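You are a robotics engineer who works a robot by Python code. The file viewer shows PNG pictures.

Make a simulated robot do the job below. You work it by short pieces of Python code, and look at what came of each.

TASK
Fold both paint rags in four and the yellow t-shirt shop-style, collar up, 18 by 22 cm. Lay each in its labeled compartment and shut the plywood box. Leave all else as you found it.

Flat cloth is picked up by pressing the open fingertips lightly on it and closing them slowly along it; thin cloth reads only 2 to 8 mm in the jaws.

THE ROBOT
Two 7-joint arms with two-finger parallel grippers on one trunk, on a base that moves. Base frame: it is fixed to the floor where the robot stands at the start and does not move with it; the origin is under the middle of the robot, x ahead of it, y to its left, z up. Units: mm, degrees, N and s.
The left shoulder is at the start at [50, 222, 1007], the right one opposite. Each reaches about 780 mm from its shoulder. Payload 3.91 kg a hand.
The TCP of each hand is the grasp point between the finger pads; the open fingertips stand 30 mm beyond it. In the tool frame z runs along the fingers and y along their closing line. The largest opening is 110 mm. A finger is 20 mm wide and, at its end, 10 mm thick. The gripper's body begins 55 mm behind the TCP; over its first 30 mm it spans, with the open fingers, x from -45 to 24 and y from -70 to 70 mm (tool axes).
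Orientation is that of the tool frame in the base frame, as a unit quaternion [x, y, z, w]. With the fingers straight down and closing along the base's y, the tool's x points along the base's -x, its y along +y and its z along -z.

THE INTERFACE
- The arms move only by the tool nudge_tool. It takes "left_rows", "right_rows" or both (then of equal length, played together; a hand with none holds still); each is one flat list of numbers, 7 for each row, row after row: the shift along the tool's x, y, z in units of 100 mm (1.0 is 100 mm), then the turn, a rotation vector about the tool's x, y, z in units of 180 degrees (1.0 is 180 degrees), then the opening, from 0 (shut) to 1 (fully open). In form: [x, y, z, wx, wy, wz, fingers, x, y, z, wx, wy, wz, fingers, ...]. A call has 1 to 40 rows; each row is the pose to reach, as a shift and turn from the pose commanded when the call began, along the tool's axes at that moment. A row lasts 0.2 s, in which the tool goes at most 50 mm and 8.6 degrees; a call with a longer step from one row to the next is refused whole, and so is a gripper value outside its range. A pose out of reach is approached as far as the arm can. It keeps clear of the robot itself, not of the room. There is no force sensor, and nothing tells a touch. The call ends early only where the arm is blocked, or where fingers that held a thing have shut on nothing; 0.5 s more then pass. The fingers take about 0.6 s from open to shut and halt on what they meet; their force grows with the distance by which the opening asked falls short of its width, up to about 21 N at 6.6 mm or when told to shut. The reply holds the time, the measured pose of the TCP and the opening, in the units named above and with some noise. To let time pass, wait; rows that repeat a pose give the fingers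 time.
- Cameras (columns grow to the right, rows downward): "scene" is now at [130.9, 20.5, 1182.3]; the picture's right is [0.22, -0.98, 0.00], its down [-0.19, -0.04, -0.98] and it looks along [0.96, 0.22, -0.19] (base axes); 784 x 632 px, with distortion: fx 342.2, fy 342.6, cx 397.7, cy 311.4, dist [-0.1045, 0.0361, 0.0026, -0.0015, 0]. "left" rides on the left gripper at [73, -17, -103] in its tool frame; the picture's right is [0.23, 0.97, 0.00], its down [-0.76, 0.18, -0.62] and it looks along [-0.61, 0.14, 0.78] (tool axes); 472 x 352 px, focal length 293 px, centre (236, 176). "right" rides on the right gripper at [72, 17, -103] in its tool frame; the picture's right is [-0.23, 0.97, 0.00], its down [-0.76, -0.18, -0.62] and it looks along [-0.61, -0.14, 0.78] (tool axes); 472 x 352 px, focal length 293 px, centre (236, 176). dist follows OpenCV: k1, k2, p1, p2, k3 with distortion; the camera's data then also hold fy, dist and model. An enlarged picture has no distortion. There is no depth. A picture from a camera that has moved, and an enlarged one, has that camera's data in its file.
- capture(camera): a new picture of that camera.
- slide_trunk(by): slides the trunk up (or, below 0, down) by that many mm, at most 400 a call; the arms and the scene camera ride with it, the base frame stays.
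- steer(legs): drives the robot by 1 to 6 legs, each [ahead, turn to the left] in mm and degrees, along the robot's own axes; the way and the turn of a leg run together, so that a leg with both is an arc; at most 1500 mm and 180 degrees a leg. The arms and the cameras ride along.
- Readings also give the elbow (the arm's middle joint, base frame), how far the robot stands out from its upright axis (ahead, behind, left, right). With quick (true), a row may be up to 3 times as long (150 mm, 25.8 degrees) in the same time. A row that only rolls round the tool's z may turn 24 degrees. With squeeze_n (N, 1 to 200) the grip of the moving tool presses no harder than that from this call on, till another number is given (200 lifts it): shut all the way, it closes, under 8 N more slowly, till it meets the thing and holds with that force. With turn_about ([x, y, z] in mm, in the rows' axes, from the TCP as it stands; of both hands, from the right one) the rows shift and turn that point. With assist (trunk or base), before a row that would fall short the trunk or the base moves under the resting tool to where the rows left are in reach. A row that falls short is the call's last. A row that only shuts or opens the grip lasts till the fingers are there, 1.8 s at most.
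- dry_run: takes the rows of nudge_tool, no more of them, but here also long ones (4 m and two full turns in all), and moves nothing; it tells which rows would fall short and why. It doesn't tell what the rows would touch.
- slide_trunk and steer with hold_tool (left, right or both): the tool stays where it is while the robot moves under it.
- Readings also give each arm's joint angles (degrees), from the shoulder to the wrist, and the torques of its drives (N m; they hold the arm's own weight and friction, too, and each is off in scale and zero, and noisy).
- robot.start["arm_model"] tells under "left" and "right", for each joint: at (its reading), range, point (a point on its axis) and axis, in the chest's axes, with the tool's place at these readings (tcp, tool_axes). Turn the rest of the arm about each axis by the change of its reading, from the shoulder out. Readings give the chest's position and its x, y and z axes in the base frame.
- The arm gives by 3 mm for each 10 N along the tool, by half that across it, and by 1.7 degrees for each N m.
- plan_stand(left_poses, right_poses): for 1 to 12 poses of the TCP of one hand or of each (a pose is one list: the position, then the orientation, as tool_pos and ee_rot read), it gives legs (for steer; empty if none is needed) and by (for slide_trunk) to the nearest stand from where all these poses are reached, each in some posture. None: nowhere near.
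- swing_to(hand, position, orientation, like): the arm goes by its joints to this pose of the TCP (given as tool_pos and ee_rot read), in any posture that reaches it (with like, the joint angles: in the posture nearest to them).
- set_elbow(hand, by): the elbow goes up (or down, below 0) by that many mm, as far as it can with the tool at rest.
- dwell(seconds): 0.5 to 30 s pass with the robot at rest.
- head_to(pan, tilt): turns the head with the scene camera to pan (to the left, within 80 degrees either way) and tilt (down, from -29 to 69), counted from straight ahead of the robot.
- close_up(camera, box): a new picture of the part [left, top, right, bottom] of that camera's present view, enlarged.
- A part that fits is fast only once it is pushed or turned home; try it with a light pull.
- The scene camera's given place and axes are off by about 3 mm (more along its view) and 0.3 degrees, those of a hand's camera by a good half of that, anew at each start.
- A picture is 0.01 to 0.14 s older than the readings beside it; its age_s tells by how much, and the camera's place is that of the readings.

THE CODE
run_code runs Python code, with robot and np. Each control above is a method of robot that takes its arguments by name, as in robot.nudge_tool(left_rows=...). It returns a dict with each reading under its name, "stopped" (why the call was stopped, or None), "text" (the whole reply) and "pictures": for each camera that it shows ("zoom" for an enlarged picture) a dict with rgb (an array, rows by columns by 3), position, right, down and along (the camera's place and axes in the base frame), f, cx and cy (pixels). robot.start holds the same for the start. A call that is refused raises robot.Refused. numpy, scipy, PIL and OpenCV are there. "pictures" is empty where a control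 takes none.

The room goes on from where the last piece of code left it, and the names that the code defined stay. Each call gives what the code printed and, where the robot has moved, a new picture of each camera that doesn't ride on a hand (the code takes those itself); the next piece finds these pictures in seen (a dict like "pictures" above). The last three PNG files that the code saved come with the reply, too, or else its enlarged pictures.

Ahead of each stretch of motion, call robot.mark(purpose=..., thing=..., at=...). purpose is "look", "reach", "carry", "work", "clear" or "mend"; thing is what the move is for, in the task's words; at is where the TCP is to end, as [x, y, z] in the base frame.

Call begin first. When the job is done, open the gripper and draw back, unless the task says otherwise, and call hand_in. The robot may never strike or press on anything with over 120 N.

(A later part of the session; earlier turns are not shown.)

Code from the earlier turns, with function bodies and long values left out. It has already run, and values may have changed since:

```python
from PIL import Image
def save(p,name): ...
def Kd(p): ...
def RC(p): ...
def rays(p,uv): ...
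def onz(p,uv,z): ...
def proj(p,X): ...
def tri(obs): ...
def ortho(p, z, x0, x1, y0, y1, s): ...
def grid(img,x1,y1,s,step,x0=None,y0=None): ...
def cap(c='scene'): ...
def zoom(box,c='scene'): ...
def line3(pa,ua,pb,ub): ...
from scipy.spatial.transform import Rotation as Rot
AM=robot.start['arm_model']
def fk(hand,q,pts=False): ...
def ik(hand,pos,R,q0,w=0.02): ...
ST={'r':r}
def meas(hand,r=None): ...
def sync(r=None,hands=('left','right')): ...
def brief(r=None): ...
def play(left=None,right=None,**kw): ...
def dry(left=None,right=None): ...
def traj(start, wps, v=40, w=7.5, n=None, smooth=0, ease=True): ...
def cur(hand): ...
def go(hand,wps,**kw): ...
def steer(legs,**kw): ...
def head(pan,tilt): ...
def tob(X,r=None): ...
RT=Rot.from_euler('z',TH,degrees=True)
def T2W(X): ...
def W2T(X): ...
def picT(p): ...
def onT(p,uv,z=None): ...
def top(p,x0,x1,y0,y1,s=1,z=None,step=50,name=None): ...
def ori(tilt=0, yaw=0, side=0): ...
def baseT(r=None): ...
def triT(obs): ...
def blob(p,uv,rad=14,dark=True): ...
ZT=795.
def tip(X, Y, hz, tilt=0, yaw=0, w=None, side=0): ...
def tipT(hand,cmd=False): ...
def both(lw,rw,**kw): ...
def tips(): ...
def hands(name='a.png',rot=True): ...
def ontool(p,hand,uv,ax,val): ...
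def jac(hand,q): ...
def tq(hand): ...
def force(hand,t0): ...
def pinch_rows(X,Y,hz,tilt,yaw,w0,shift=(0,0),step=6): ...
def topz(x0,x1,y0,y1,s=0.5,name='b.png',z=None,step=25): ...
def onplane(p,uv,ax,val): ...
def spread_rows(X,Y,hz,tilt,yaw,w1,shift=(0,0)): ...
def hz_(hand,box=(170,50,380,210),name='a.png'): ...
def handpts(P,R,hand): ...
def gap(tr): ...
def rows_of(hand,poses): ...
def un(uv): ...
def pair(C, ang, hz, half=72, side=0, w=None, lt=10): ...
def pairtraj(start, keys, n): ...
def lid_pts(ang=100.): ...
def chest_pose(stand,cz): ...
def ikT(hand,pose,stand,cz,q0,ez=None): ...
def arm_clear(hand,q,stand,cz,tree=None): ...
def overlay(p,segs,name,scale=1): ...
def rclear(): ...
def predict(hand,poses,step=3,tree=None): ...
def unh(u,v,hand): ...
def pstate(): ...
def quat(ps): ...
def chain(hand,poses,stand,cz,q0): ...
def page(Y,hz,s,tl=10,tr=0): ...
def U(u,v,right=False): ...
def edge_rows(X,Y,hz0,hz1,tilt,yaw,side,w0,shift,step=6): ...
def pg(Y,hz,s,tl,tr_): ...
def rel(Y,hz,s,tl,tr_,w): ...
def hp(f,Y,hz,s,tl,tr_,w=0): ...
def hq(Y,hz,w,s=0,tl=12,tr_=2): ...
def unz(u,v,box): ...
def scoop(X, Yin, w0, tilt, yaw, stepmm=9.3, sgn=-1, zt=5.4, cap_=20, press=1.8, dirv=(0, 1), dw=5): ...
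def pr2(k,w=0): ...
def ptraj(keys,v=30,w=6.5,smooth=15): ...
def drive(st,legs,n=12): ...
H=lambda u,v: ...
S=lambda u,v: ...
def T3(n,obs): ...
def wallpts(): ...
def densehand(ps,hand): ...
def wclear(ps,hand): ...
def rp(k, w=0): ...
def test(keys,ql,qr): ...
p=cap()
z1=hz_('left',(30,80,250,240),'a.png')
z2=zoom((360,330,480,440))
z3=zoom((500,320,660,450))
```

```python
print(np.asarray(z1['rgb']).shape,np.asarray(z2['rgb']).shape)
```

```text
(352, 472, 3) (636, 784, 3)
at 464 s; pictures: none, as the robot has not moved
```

```python
pts={'L1c':((93,283),(183,126)),'L3c':((112,333),(160,153)),'L4c':((138,213),(247,115)),'L2c':((320,482),(143,294)),'E1':((697,627),(160,472)),'E2':((797,629),(213,533)),'E1stripe':((760,512),(251,480)),'E2stripe':((833,514),(294,527))}
for k,(a,b) in pts.items():
    X,e=triT([(z1,H(*a)),(z2,b)]);print(k,X-[0,0,ZT],e)
for nm,uv in {'closed':(610,461),'top near mid':(437,482),'bot near':(478,503)}.items(): print(nm,onplane(z2,[uv],2,ZT+12).round(1))
```

```text
L1c [157.9 510.7   8.9] [3.0, 3.0]
L3c [148.6 516.4   8.6] [2.8, 2.8]
L4c [163.4 492.2   8. ] [3.0, 3.0]
L2c [105.5 515.8   7.7] [3.3, 3.3]
E1 [ 52.7 504.3  16.7] [3.2, 3.2]
E2 [ 40.9 489.2   8.1] [3.7, 3.7]
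E1stripe [ 53.5 480.4  15.4] [3.7, 3.7]
E2stripe [ 44.3 468.2   9. ] [4.1, 4.1]
closed [[ 63.3 387.7  12. ]]
top near mid [[ 54.2 433.2  12. ]]
bot near [[ 49.5 422.4  12. ]]
at 464 s; pictures: none, as the robot has not moved
```

```python
lw=[tip(112,600,70,0,-90,32),tip(70,640,75,0,-180,34)]
rw=[tip(138,396,42,0,0,13),tip(80,470,46,0,0,40,-3),tip(63,489,30,0,0,46,-4)]
Ltr=traj(cur('left'),lw,v=40,w=20,smooth=15);Rtr=traj(cur('right'),rw,v=30,smooth=15)
n=max(len(Ltr),len(Rtr));Ltr=traj(cur('left'),lw,v=40,w=20,smooth=15,n=n);Rtr=traj(cur('right'),rw,v=30,smooth=15,n=n)
tr=dict(left=Ltr,right=Rtr);print(n,gap(tr));d=dry(**tr);print(d)
predict('left',Ltr,3);predict('right',Rtr,3)
```

```text
8 [66. 89. 75. 52. 32. 25. 23. 23.]
every row is in reach
[119. 572. 879.] 0 [ 63.  33. -88. 114.  64. -88.   8.] [673. 765. 517. 479.] [  36.  847. 1091.]
[ 98. 614. 897.] 0 [ 69.  43. -93. 123.  68. -84. -44.] [673. 811. 561. 517.] [  17.  888. 1125.]
[ 73. 637. 900.] 0 [  74.   49. -100.  129.   68.  -80.  -94.] [673. 837. 584. 545.] [   0.  910. 1146.]
[ 70. 640. 900.] 0 [  74.   49. -101.  130.   67.  -80. -101.] [673. 840. 588. 553.] [  -2.  913. 1149.]
[139. 393. 842.] 0 [  85.   27. -121.  110. -107.   61.  -88.] [107.  87. 114. 302.] [ 131.  143. 1176.]
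[110. 432. 869.] 0 [  87.   20. -118.  113. -104.   67.  -79.] [143. 123. 150. 345.] [ 142.  179. 1185.]
[ 68. 485. 860.] 0 [  84.    7. -116.  109. -105.   70.  -69.] [205. 185. 212. 398.] [ 146.  245. 1167.]
[ 63. 491. 855.] 0 [  83.    6. -116.  108. -105.   71.  -68.] [211. 193. 220. 404.] [ 145.  254. 1162.]
at 464 s; pictures: scene
```

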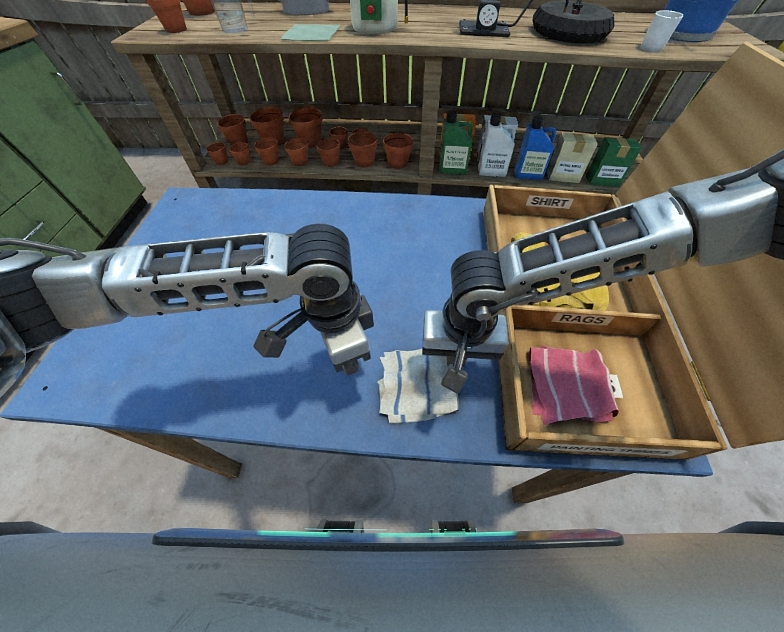

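```python
lw=[tip(112,605,70,0,-90,32),tip(66,652,75,0,-180,34)]
n=9;Ltr=traj(cur('left'),lw,v=40,w=20,smooth=15,n=n);Rtr=traj(cur('right'),rw,v=30,smooth=15,n=n)
robot.mark(purpose='mend',thing='white paint rag',at=rw[-1][0].round().tolist())
play(left=Ltr,right=Rtr);tips()
zr=hz_('right',(90,30,330,210),'a.png');hands('b.png')
```

```text
Traceback (most recent call last):
  File "code192", line 4, in <module>
    play(left=Ltr,right=Rtr);tips()
    ~~~~^^^^^^^^^^^^^^^^^^^^
  File "code12", line 26, in play
    r=robot.nudge_tool(**{h_+'_rows':rows_of(h_,v[i:i+sz]) for h_,v in tr.items()},**kw);ST['r']=r
Refused: row 2 steps farther than a row can; nothing moved
at 464 s; pictures: scene
```

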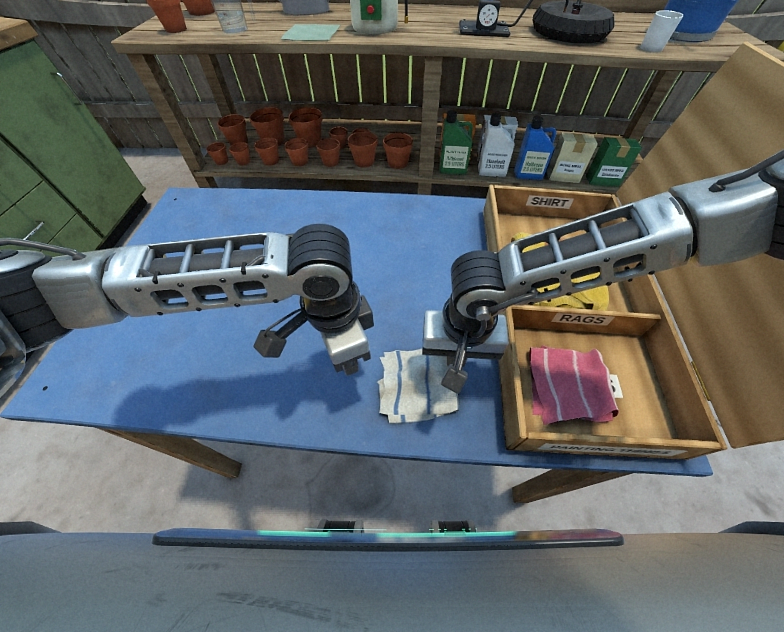

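```python
lw=[tip(112,620,70,0,-88,32),tip(85,665,75,0,-125,34)]
n=10;Ltr=traj(cur('left'),lw,v=40,w=7.5,smooth=15,n=n);Rtr=traj(cur('right'),rw,v=30,smooth=15,n=n)
tr=dict(left=Ltr,right=Rtr);g_=gap(tr);print(g_);assert g_.min()>18;assert 'every row' in dry(**tr)
robot.mark(purpose='mend',thing='white paint rag',at=rw[-1][0].round().tolist())
play(**tr);tips()
zr=hz_('right',(90,30,330,210),'a.png');hands('b.png')
```

```text
[57. 75. 84. 89. 84. 71. 58. 48. 39. 35.]
t 466.8 l [ 85.4 665.6  75. ] d [0.4 0.6 0. ] w 33.0 | r [ 63.1 489.3  29.6] d [ 0.1  0.3 -0.4] w 44.9
at 467 s; pictures: scene, a.png, b.png
```

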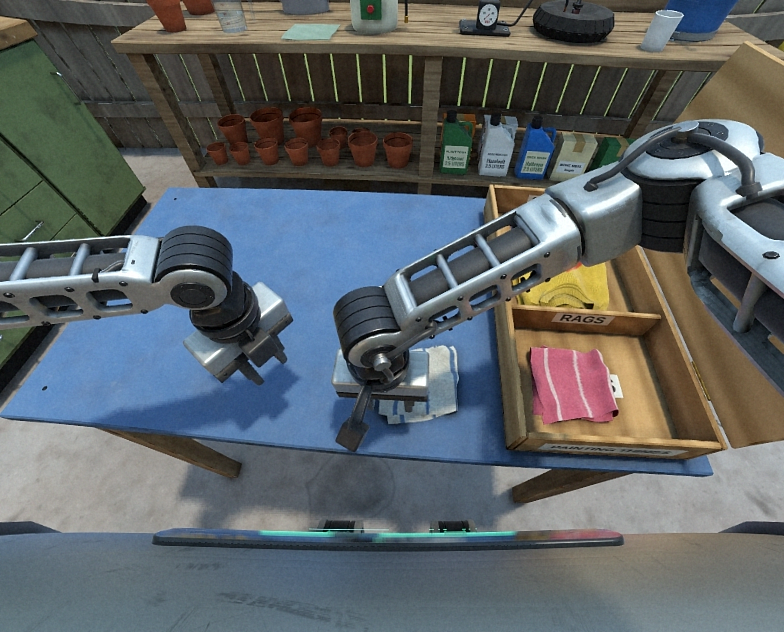

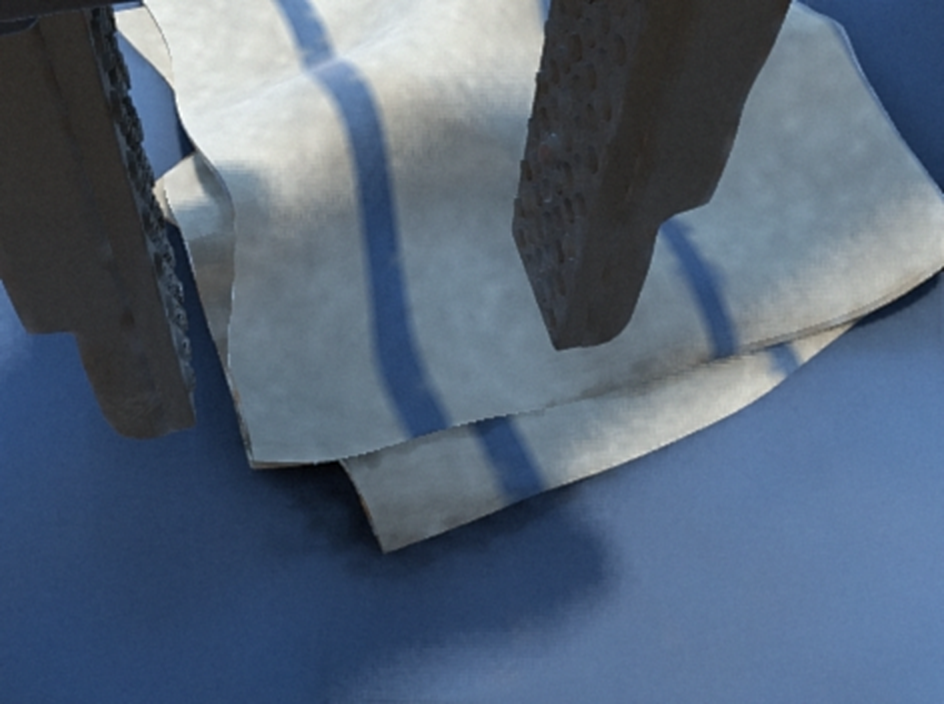

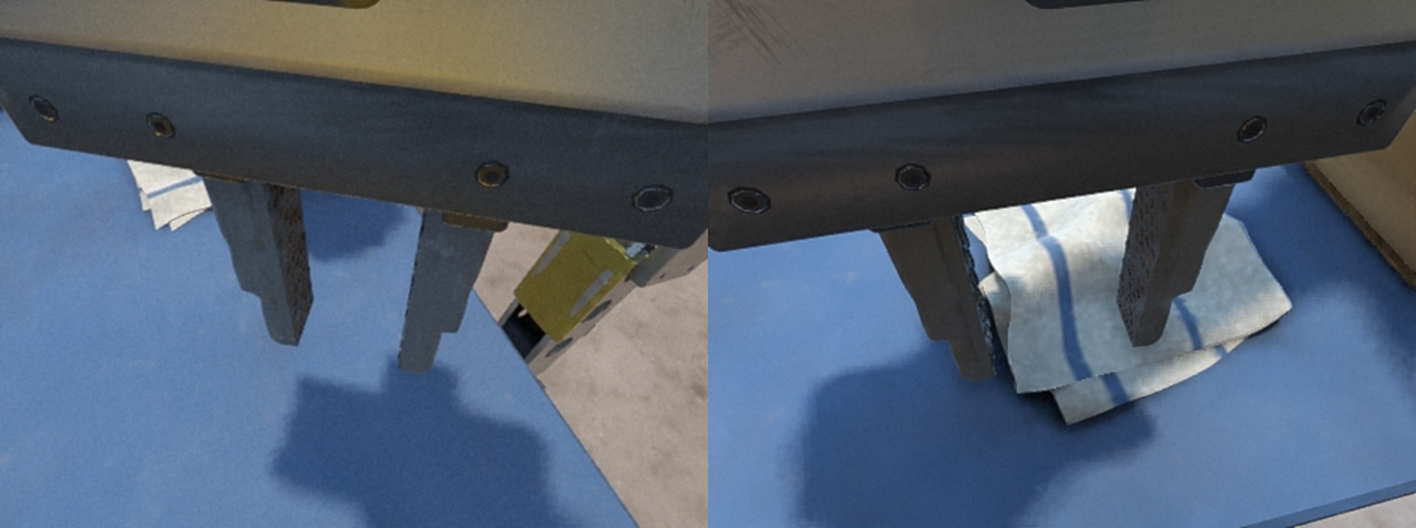

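```python
for k,a,b,c_ in [('E1',(697,627),(160,472),(252,465)),('E2',(797,629),(213,533),(385,551))]:
    print(k,triT([(z1,H(*a)),(zr,H(*c_))]),triT([(z2,b),(zr,H(*c_))]))
for hz in (8,12,16): print(hz,onplane(zr,[H(252,465),H(385,551),H(342,460),H(232,300),H(550,408)],2,ZT+hz).round(1).tolist())
```

```text
E1 (array([ 53.8, 504.7, 812.2]), [2.4, 2.4]) (array([ 48.6, 505.9, 817.7]), [0.9, 0.9])
E2 (array([ 42.3, 488.8, 803. ]), [2.4, 2.4]) (array([ 37.3, 491. , 808.4]), [1.2, 1.2])
8 [[55.7, 505.7, 8.0], [40.3, 490.3, 8.0], [53.9, 493.3, 8.0], [82.5, 504.4, 8.0], [55.6, 461.7, 8.0]]
12 [[54.0, 505.9, 12.0], [39.0, 491.0, 12.0], [52.3, 493.8, 12.0], [80.1, 504.6, 12.0], [53.9, 463.0, 12.0]]
16 [[52.3, 506.2, 16.0], [37.7, 491.6, 16.0], [50.6, 494.4, 16.0], [77.7, 504.9, 16.0], [52.2, 464.4, 16.0]]
at 467 s; pictures: none, as the robot has not moved
```

```python
Rr=traj(cur('right'),[tip(62,490.5,6.8,0,0,44,-4)],v=9)+edge_rows(62,490.5,6.8,7.3,0,0,-4,44,(0,7),step=4.5)
Rr+=traj(Rr[-1],[tip(62,492,40,0,0,0,-2)],v=14)
Ll=traj(cur('left'),[tip(60,650,70,0,-180,34)],n=len(Rr))
tr=dict(left=Ll,right=Rr);g_=gap(tr);print(g_);assert g_.min()>12;assert 'every row' in dry(**tr)
robot.mark(purpose='mend',thing='white paint rag',at=Rr[-1][0].round().tolist())
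play(**tr);tips()
zr=hz_('right',(90,30,330,210),'a.png');hands('b.png')
```

```text
[34. 34. 37. 40. 38. 34. 31. 29. 28. 29. 27. 26. 26. 26. 30. 35. 34.]
t 470.7 l [ 60.4 650.8  70.4] d [0.4 0.8 0.4] w 33.0 | r [ 61.9 492.1  40. ] d [-0.1  0.1  0. ] w 4.8
at 471 s; pictures: scene, a.png, b.png
```

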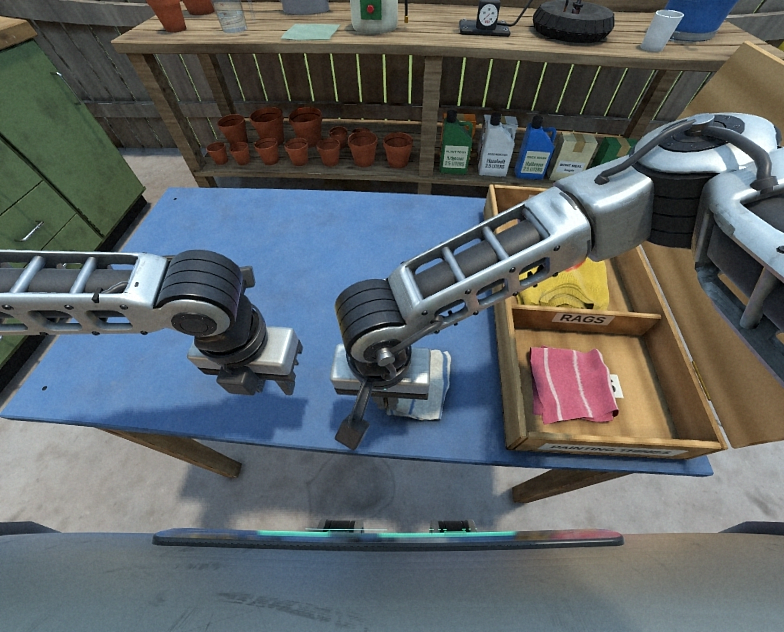

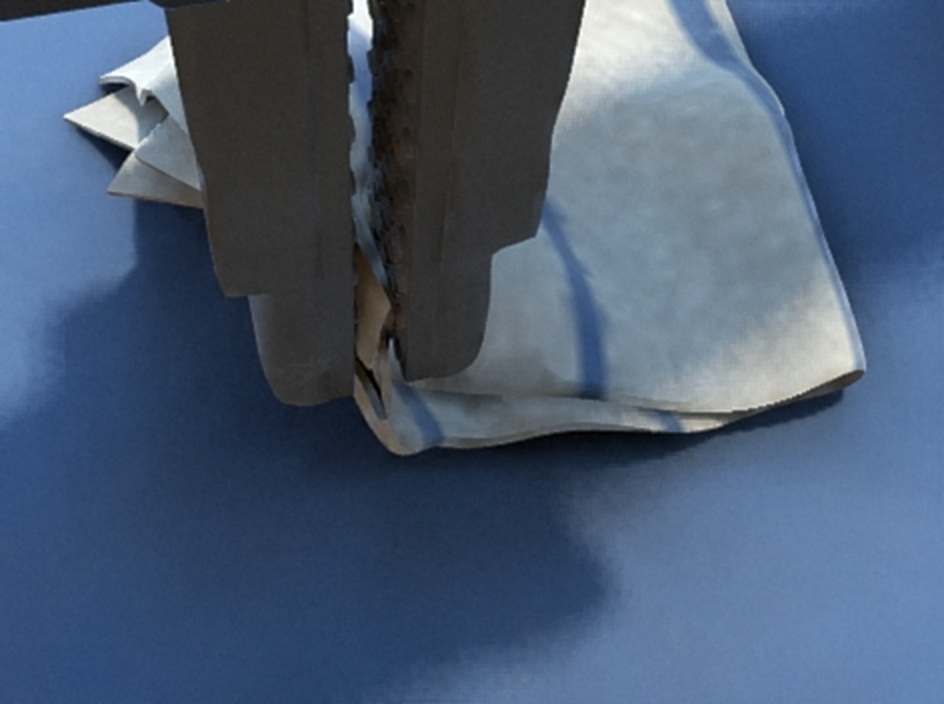

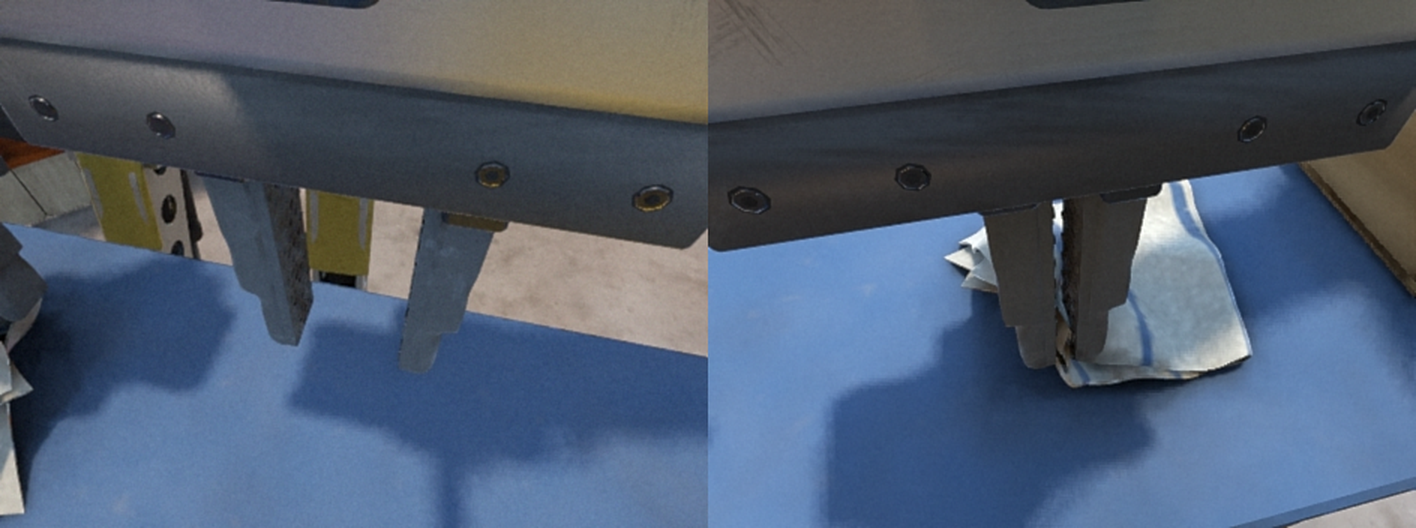

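```python
z2=zoom((340,340,470,445));Image.fromarray(np.asarray(z2['rgb']).astype(np.uint8)).save('b.png')
zr2=hz_('right',(190,70,310,160),'a.png')
print(onplane(zr,[H(65,120),H(107,192),H(100,80),H(135,150),H(863,375)],2,ZT+8).round(1))
zl=hz_('left',(372,0,472,150),'c.png')
```

```text
[[131.7 531.9   8. ]
 [113.8 525.8   8. ]
 [140.4 524.8   8. ]
 [122.2 520.1   8. ]
 [ 53.4 411.    8. ]]
at 471 s; pictures: b.png, a.png, c.png
```

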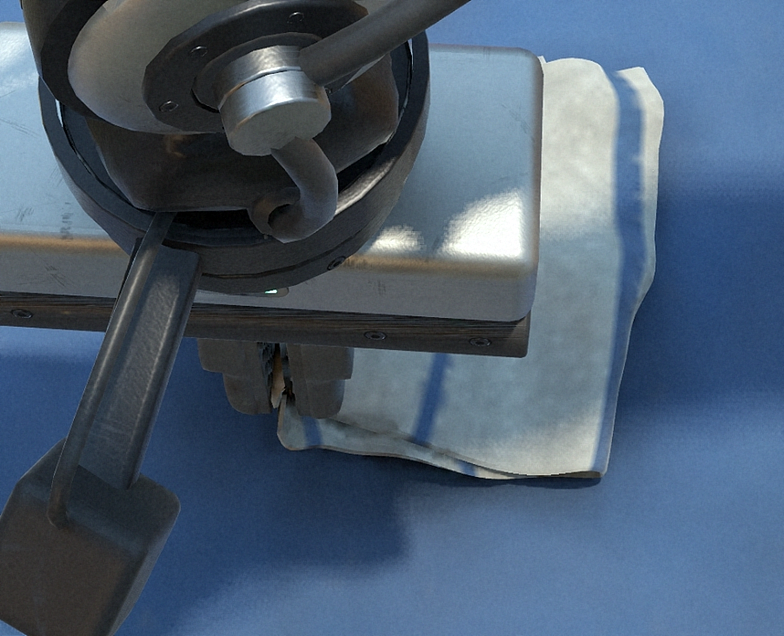

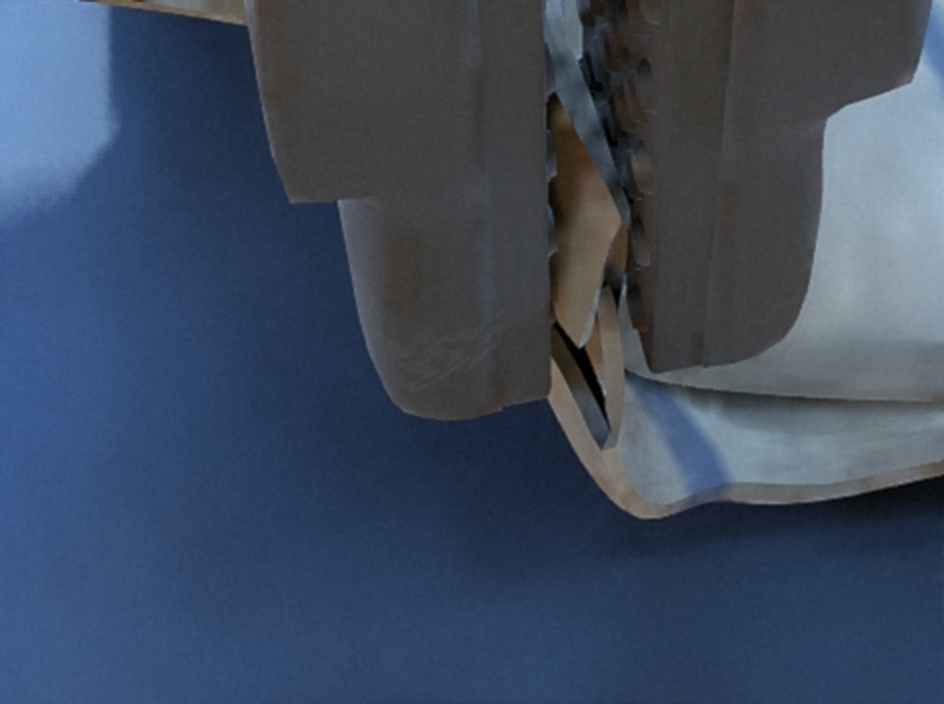

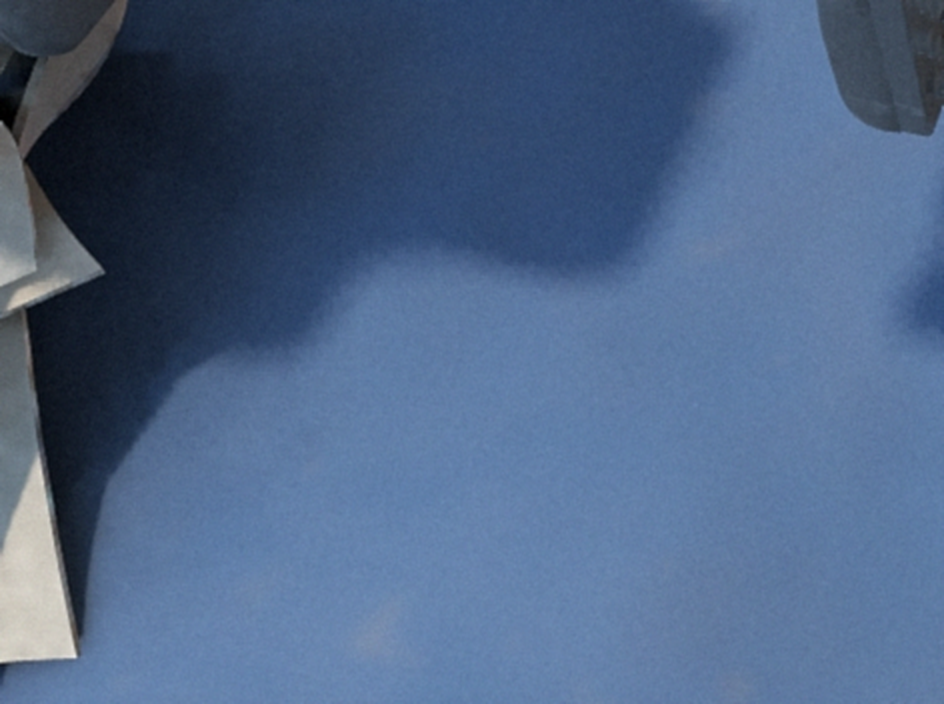

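```python
Rr=traj(cur('right'),[tip(85,480,120,0,0,0,0),tip(115,480,215,0,0,0,0)],v=32,smooth=15)
predict('right',Rr,3);assert 'every row' in dry(right=Rr)
robot.mark(purpose='mend',thing='white paint rag',at=Rr[-1][0].round().tolist())
play(right=Rr);tips()
hands('b.png');z2=zoom((330,270,490,420));Image.fromarray(np.asarray(z2['rgb']).astype(np.uint8)).save('a.png')
```

```text
[ 66. 491. 880.] 0 [  85.    9. -113.  112. -104.   71.  -69.] [201. 181. 208. 404.] [ 147.  239. 1174.]
[ 92. 480. 969.] 0 [  94.   16. -104.  116.  -92.   77.  -75.] [178. 158. 185. 408.] [ 146.  204. 1225.]
[ 115.  480. 1040.] 0 [101.  18. -96. 113. -82.  83. -81.] [182. 162. 189. 420.] [ 141.  194. 1260.]
[ 115.  480. 1040.] 0 [101.  18. -96. 113. -82.  83. -81.] [182. 162. 189. 420.] [ 141.  194. 1260.]
t 472.6 l [ 60.5 650.9  70.4] d [0.5 0.9 0.4] w 33.0 | r [114.6 479.9 215.5] d [-0.4 -0.1  0.5] w 4.8
at 474 s; pictures: scene, b.png, a.png
```

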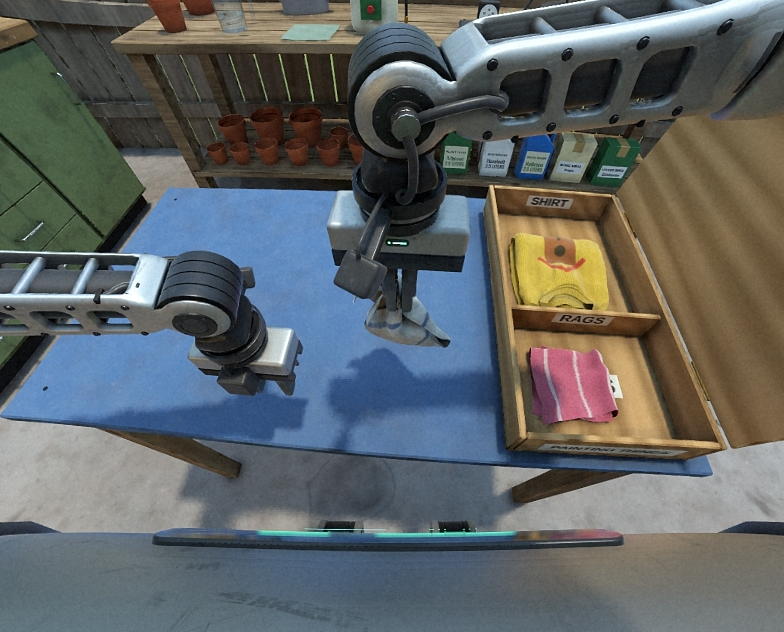

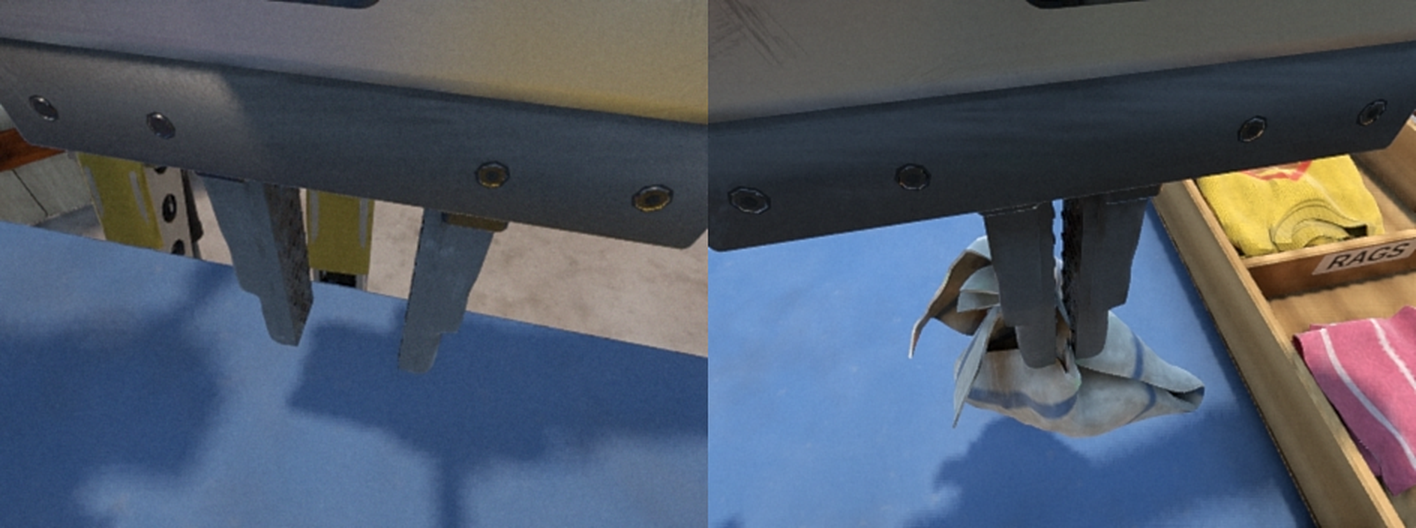

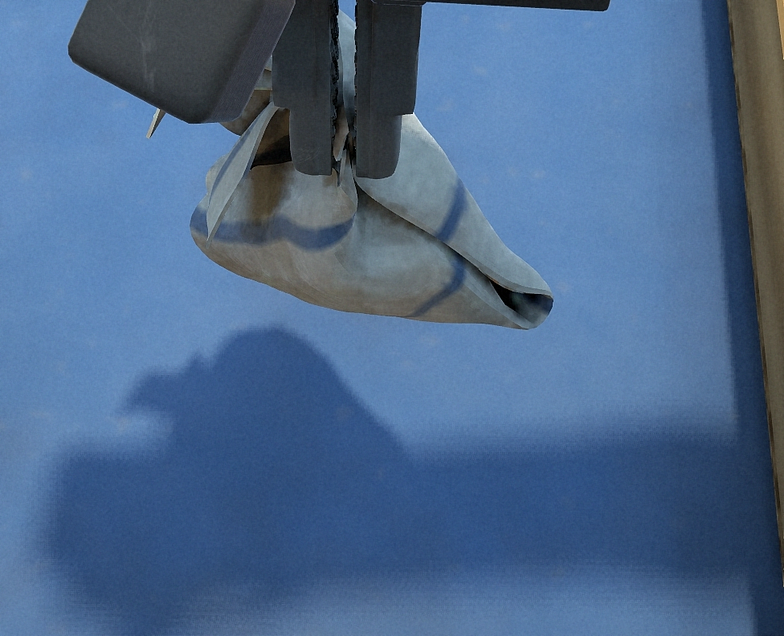

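```python
zr=hz_('right',(130,40,360,212),'a.png')
z2=zoom((345,280,460,360));Image.fromarray(np.asarray(z2['rgb']).astype(np.uint8)).save('b.png')
zr2=hz_('right',(250,55,350,205),'c.png')
print(picT(cap())['position'],picT(zr)['position'])
```

```text
[-105.5  467.  1317. ] [  42.4  496.9 1143.6]
at 474 s; pictures: a.png, b.png, c.png
```

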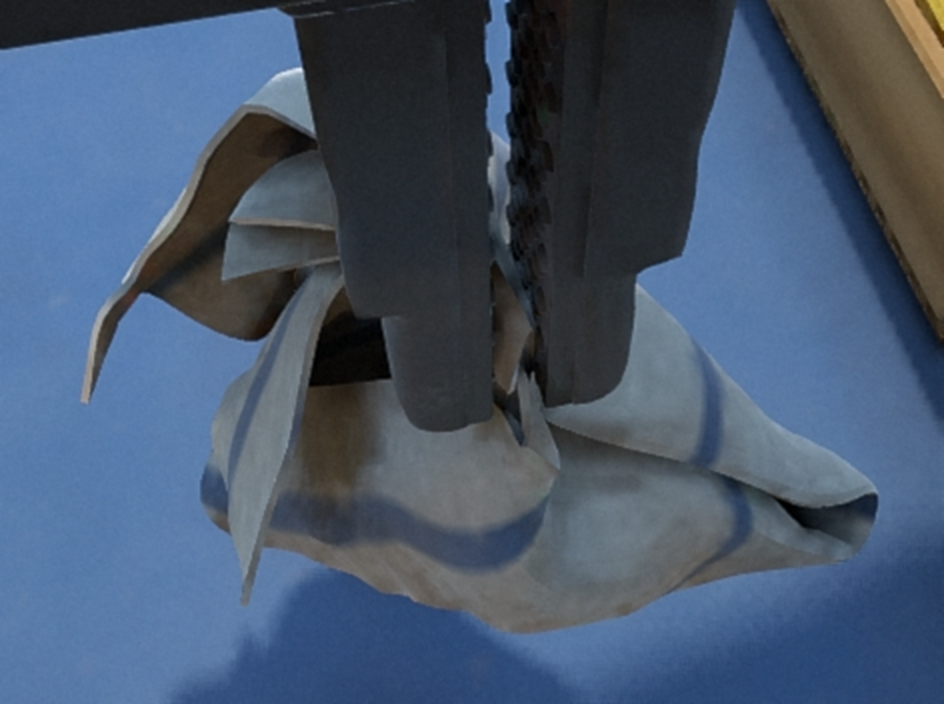

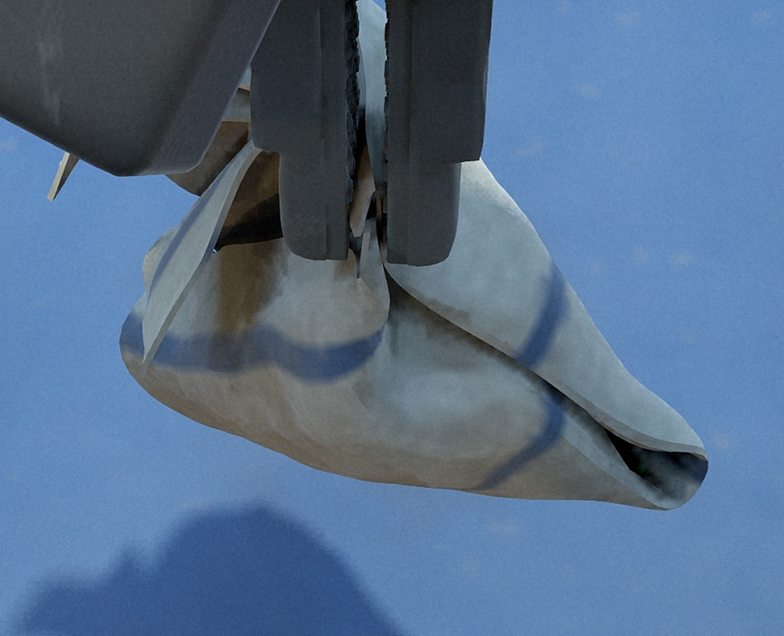

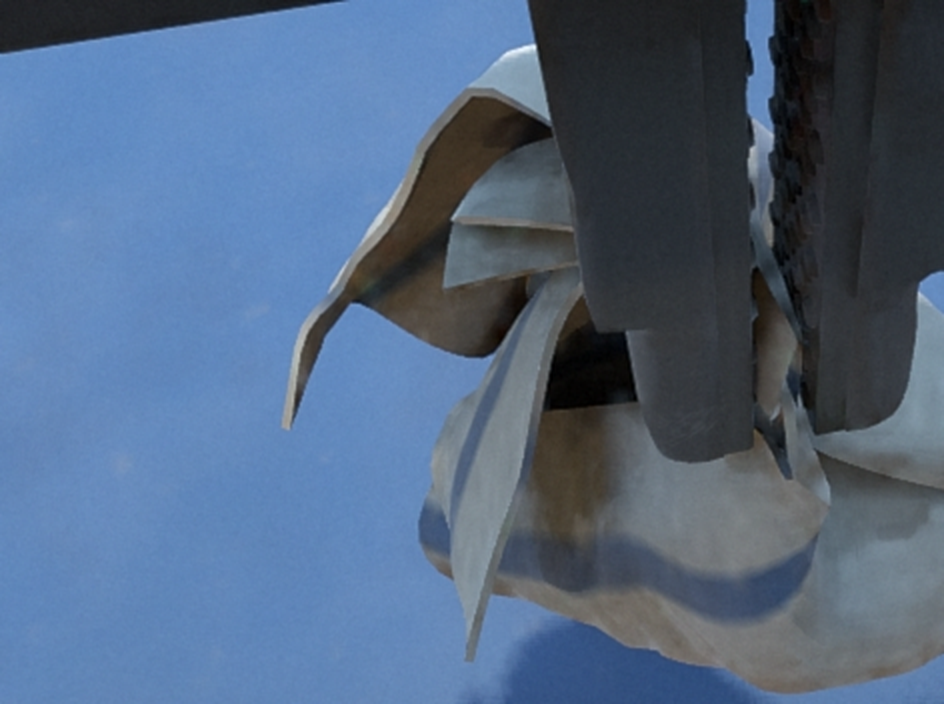

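```python
for k,a,b in [('L1c',(287,429),(51,200)),('L1 kink',(340,285),(72,153)),('L3c',(470,660),(143,376))]:
    X,e=triT([(zr2,H(*a)),(z2,b)]);print(k,X-[0,0,ZT],e)
X,e=triT([(zr,H(877,500)),(z2,(707,460))]);print('closed',X-[0,0,ZT],e)
for hz in (110,130,150,170): print(hz,onplane(zr2,[H(287,429),H(345,280),H(420,160),H(475,90),H(470,660),H(355,300),H(480,355)],2,ZT+hz)[:,:2].round().tolist())
print(AM['left']['range'],ST['r']['left_joint angles'],ST['r']['right_joint angles'])
```

```text
L1c [159.9 550.  141.5] [0.5, 0.5]
L1 kink [ 535.4  650.  -359.1] [2.2, 2.2]
L3c [110.1 522.7 158.3] [0.4, 0.4]
closed [103.8 419.1 154.7] [1.4, 1.4]
110 [[178.0, 559.0], [209.0, 547.0], [237.0, 530.0], [255.0, 516.0], [127.0, 529.0], [204.0, 545.0], [186.0, 522.0]]
130 [[167.0, 553.0], [195.0, 543.0], [221.0, 527.0], [237.0, 514.0], [120.0, 526.0], [191.0, 541.0], [174.0, 519.0]]
150 [[155.0, 548.0], [181.0, 538.0], [205.0, 524.0], [219.0, 513.0], [113.0, 523.0], [177.0, 537.0], [162.0, 517.0]]
170 [[144.0, 543.0], [167.0, 534.0], [188.0, 521.0], [201.0, 511.0], [106.0, 521.0], [163.0, 533.0], [150.0, 515.0]]
[[-66.0, 170.0], [-23.0, 147.0], [-147.0, 147.0], [2.0, 144.0], [-164.0, 164.0], [-115.0, 115.0], [-172.0, 172.0]] [72.9, 52.9, -101.2, 132.1, 65.1, -79.0, -101.6] [101.4, 16.9, -96.8, 112.7, -81.1, 82.9, -81.2]
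at 474 s; pictures: none, as the robot has not moved
```

```python
def fdir(tilt,yaw,side=0): return (RT.inv()*ori(tilt,yaw,side)).apply([0,0,1])
C1=np.array([211,498,141.]);d_=fdir(50,-60);pre=C1-62*d_
lw=[tip(110,650,150,20,-125,30),tip(pre[0],pre[1],pre[2],50,-60,28)]
rw=[tip(130,480,215,0,-45,0)]
tr=both(lw,rw,v=35,smooth=20);print(len(tr['left']),gap(tr));d=dry(**tr);print(d);predict('left',tr['left'],4);predict('right',tr['right'],6)
```

```text
19 [74. 76. 82. 76. 67. 65. 69. 78. 82. 85. 83. 80. 76. 69. 63. 51. 39. 30. 25.]
every row is in reach
[ 63. 651. 900.] 0 [  73.   52. -100.  131.   68.  -79. -100.] [673. 850. 600. 562.] [ -15.  923. 1149.]
[ 91. 655. 939.] 0 [ 76.  55. -92. 123.  87. -80. -87.] [673. 860. 633. 570.] [ -21.  930. 1164.]
[118. 653. 974.] 0 [ 78.  57. -87. 116. 101. -78. -70.] [673. 867. 669. 589.] [ -28.  936. 1173.]
[143. 614. 983.] 0 [ 74.  59. -85. 118. 100. -59. -49.] [673. 872. 674. 560.] [ -41.  942. 1164.]
[167. 573. 992.] 0 [ 67.  58. -81. 124.  81. -42. -13.] [673. 867. 652. 512.] [ -44.  940. 1143.]
[176. 559. 995.] 0 [ 62.  56. -79. 126.  67. -39.   5.] [673. 859. 637. 495.] [ -42.  934. 1128.]
[ 115.  480. 1040.] 0 [101.  18. -97. 113. -81.  83. -80.] [184. 164. 191. 419.] [ 140.  194. 1264.]
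[ 120.  480. 1040.] 0 [102.  18. -98. 112. -81.  82. -66.] [185. 165. 192. 410.] [ 140.  194. 1267.]
[ 125.  480. 1040.] 0 [103.  17. -98. 111. -80.  81. -52.] [187. 167. 194. 405.] [ 139.  194. 1270.]
[ 130.  480. 1040.] 0 [103.  17. -99. 110. -80.  81. -39.] [188. 168. 195. 406.] [ 139.  195. 1272.]
[ 130.  480. 1040.] 0 [103.  17. -99. 110. -80.  81. -39.] [188. 168. 195. 406.] [ 139.  195. 1272.]
at 474 s; pictures: scene
```

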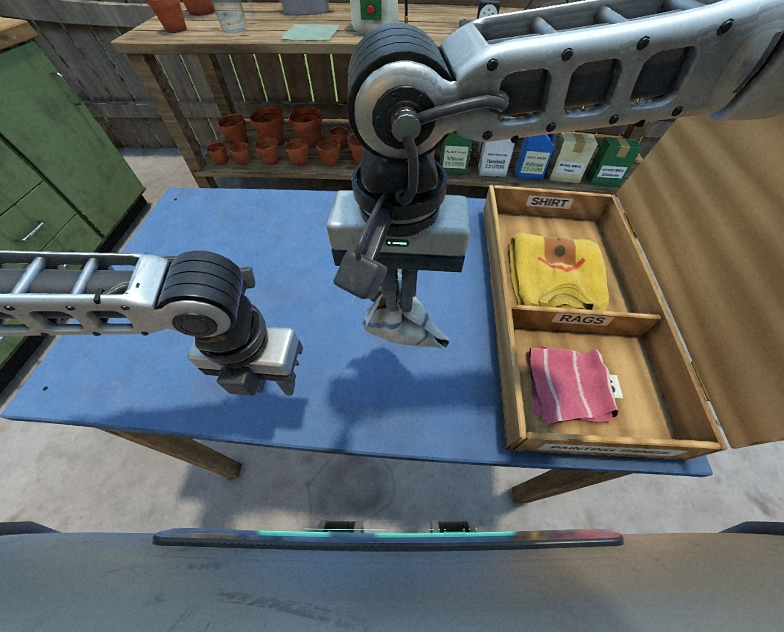

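```python
off=np.array([45,70.]);nrm=np.array([0.35,0.82,0.45])
for ry in (-45,-70):
  for rs in (0,15):
    Rz=Rot.from_euler('z',ry,degrees=True);C1=np.array([130,480,141.])+Rz.apply([45,70,0]);nn=Rz.apply(nrm)
    for ty,ly in ((50,-60),(65,-60),(65,-80),(50,-85),(60,-100),(75,-70)):
        d_=fdir(ty,ly);ax=(RT.inv()*ori(ty,ly)).apply([0,1,0]);g=[]
        for s_ in (-60,-30,0,20):
            P=C1+s_*d_;g.append(int(gap(dict(left=[tip(*P,ty,ly,28)],right=[tip(130,480,215,rs,ry,0)]))[0]))
        print(ry,rs,ty,ly,g,'axis off',round(np.degrees(np.arccos(abs(ax@nn)/np.linalg.norm(nn)))))
```

```text
-45 0 50 -60 [24, 20, 16, 14] axis off 28
-45 0 65 -60 [42, 42, 19, 14] axis off 28
-45 0 65 -80 [53, 53, 33, 16] axis off 29
-45 0 50 -85 [44, 40, 22, 3] axis off 31
-45 0 60 -100 [64, 60, 49, 31] axis off 41
-45 0 75 -70 [57, 57, 37, 22] axis off 27
-45 15 50 -60 [17, 15, 12, 14] axis off 28
-45 15 65 -60 [40, 37, 19, 13] axis off 28
-45 15 65 -80 [51, 51, 34, 16] axis off 29
-45 15 50 -85 [30, 30, 17, 5] axis off 31
-45 15 60 -100 [63, 59, 49, 31] axis off 41
-45 15 75 -70 [54, 54, 37, 20] axis off 27
-70 0 50 -60 [13, 7, 7, 7] axis off 42
-70 0 65 -60 [33, 29, 6, 6] axis off 42
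-70 0 65 -80 [41, 41, 17, 17] axis off 30
-70 0 50 -85 [24, 20, 16, 14] axis off 28
-70 0 60 -100 [45, 45, 22, 5] axis off 28
-70 0 75 -70 [49, 45, 18, 15] axis off 35
-70 15 50 -60 [9, 10, 7, 11] axis off 42
-70 15 65 -60 [32, 22, 8, 9] axis off 42
-70 15 65 -80 [38, 35, 18, 16] axis off 30
-70 15 50 -85 [17, 15, 12, 14] axis off 28
-70 15 60 -100 [43, 41, 24, 5] axis off 28
-70 15 75 -70 [46, 45, 18, 13] axis off 35
at 474 s; pictures: none, as the robot has not moved
```

```python
C1=np.array([211,498,141.]);d_=fdir(65,-80);pre=C1-62*d_
lw=[tip(120,645,140,28,-132,30),tip(pre[0],pre[1],pre[2],65,-80,28)]
rw=[tip(130,480,215,0,-45,0)]
tr=both(lw,rw,v=35,smooth=20);g_=gap(tr);print(len(tr['left']),g_);d=dry(**tr);assert 'every row' in d and g_.min()>30
print(min(W2T(handpts(p_[0],p_[1],'left')[i])[2]-ZT for p_ in tr['left'] for i in range(40,48)));predict('left',tr['left'],4)
robot.mark(purpose='mend',thing='white paint rag',at=lw[-1][0].round().tolist())
play(**tr);tips()
hands('b.png');zl=hz_('left',(120,20,360,200),'a.png');zr=hz_('right',(130,40,360,212),'c.png')
```

```text
17 [ 74.  77.  85.  75.  71.  76.  84.  92.  98. 101. 102. 100.  92.  78.  66.  57.  54.]
159.4735967952821
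[ 65. 650. 899.] 0 [  73.   52. -100.  130.   69.  -79. -101.] [673. 850. 600. 562.] [ -14.  922. 1149.]
[102. 653. 935.] 0 [ 75.  53. -91. 116.  94. -80. -94.] [673. 853. 640. 572.] [ -14.  924. 1160.]
[138. 646. 963.] 0 [ 74.  53. -86. 104. 111. -77. -85.] [673. 855. 684. 577.] [ -18.  926. 1157.]
[170. 610. 970.] 0 [ 66.  56. -81. 103. 122. -58. -78.] [673. 858. 702. 549.] [ -35.  932. 1136.]
[197. 580. 975.] 0 [ 57.  56. -77. 105. 130. -37. -73.] [673. 855. 690. 520.] [ -49.  933. 1113.]
[197. 580. 975.] 0 [ 57.  56. -77. 105. 130. -37. -73.] [673. 855. 690. 520.] [ -49.  933. 1113.]
t 477.8 l [201.7 553.6 166.9] d [ 0.4  0.3 -0.3] w 26.9 | r [130.1 480.5 215.6] d [0.1 0.5 0.6] w 4.8
at 478 s; pictures: scene, b.png, a.png, c.png
```

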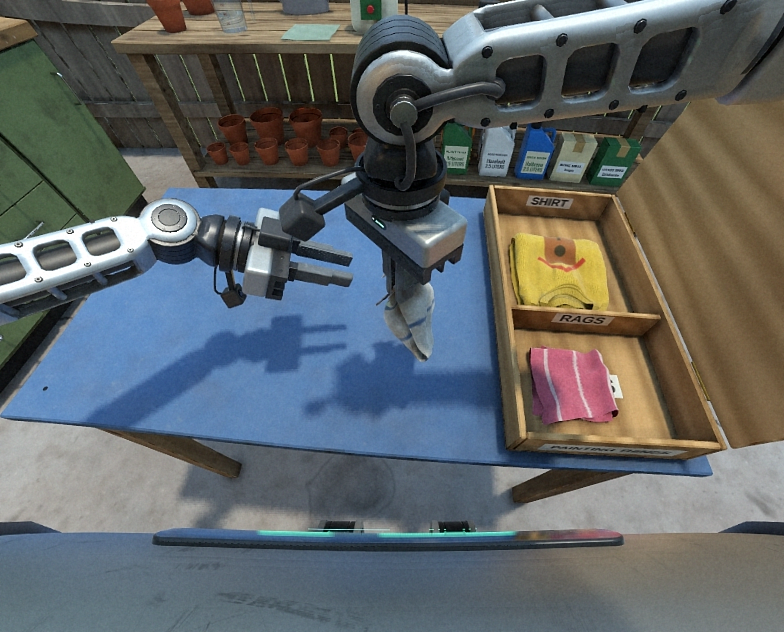

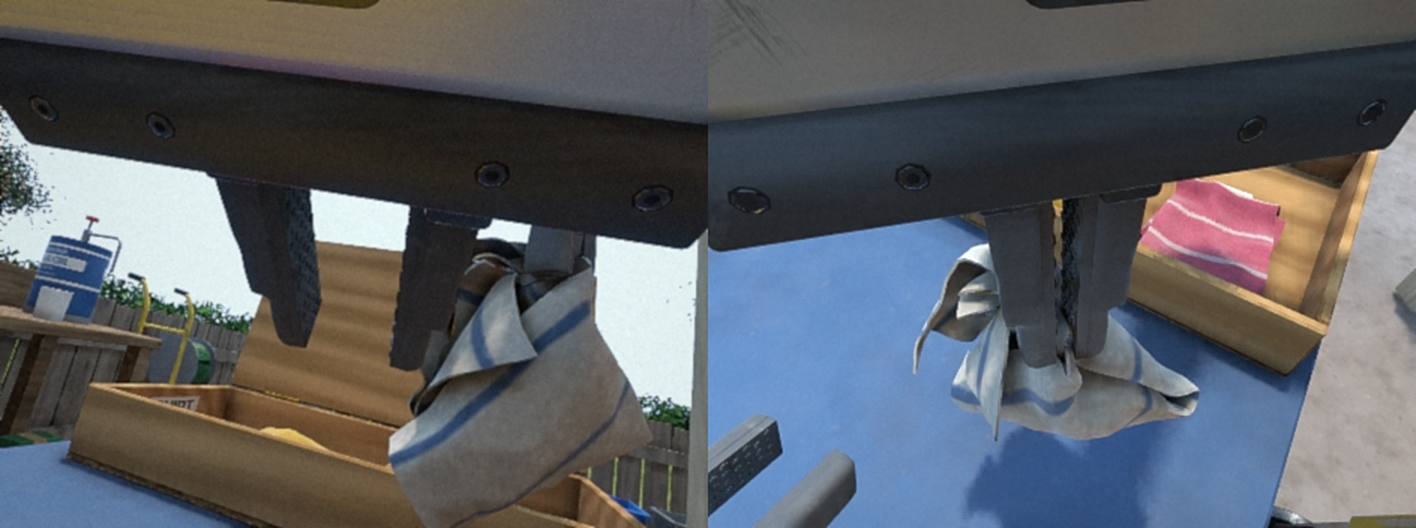

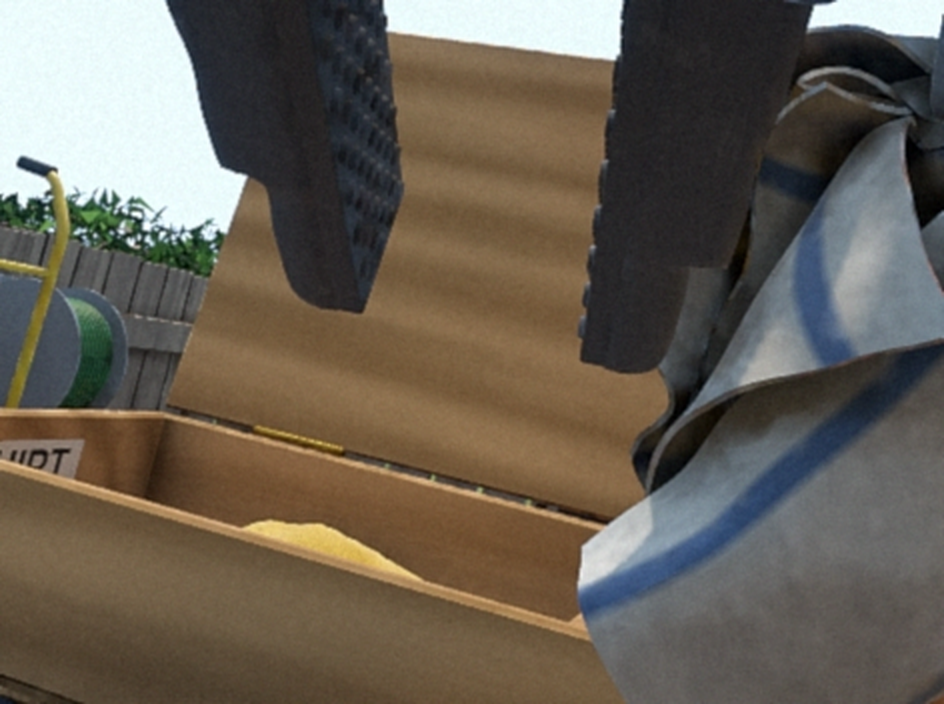

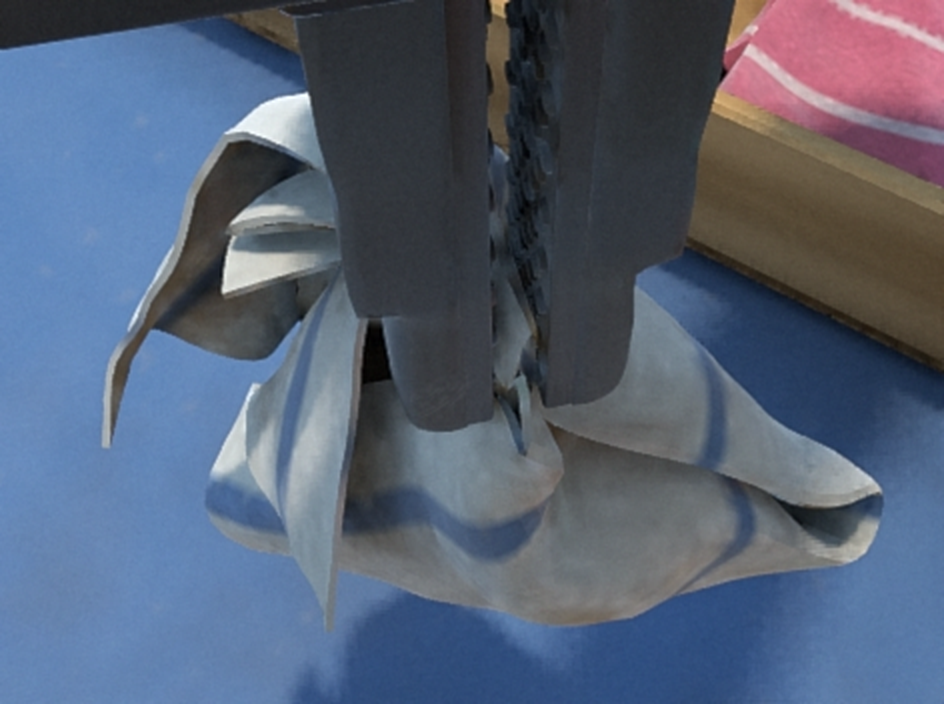

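```python
z2=zoom((330,230,450,330));Image.fromarray(np.asarray(z2['rgb']).astype(np.uint8)).save('b.png')
zl=hz_('left',(30,0,260,200),'a.png')
im=Image.open('a.png');print(im.size,np.asarray(zl['rgb']).shape)
from PIL import ImageDraw
dr=ImageDraw.Draw(im);hh,ww=np.asarray(zl['rgb']).shape[:2]
for (u,v),col in (((107,446),'red'),((222,296),'yellow'),((329,630),'cyan')):
    for hz in range(100,201,10):
        P=onplane(zr,[H(u,v)],2,ZT+hz)[0]+[0,0,ZT];q_=proj(picT(zl),[P])[0];x,y=(ww-0.75-q_[0])*2,(hh-0.75-q_[1])*2
        dr.ellipse([x-2,y-2,x+2,y+2],fill=col);dr.text((x+4,y-4),str(hz),fill=col)
im.save('a.png')
```

```text
(944, 704) (352, 472, 3)
at 478 s; pictures: b.png, a.png
```

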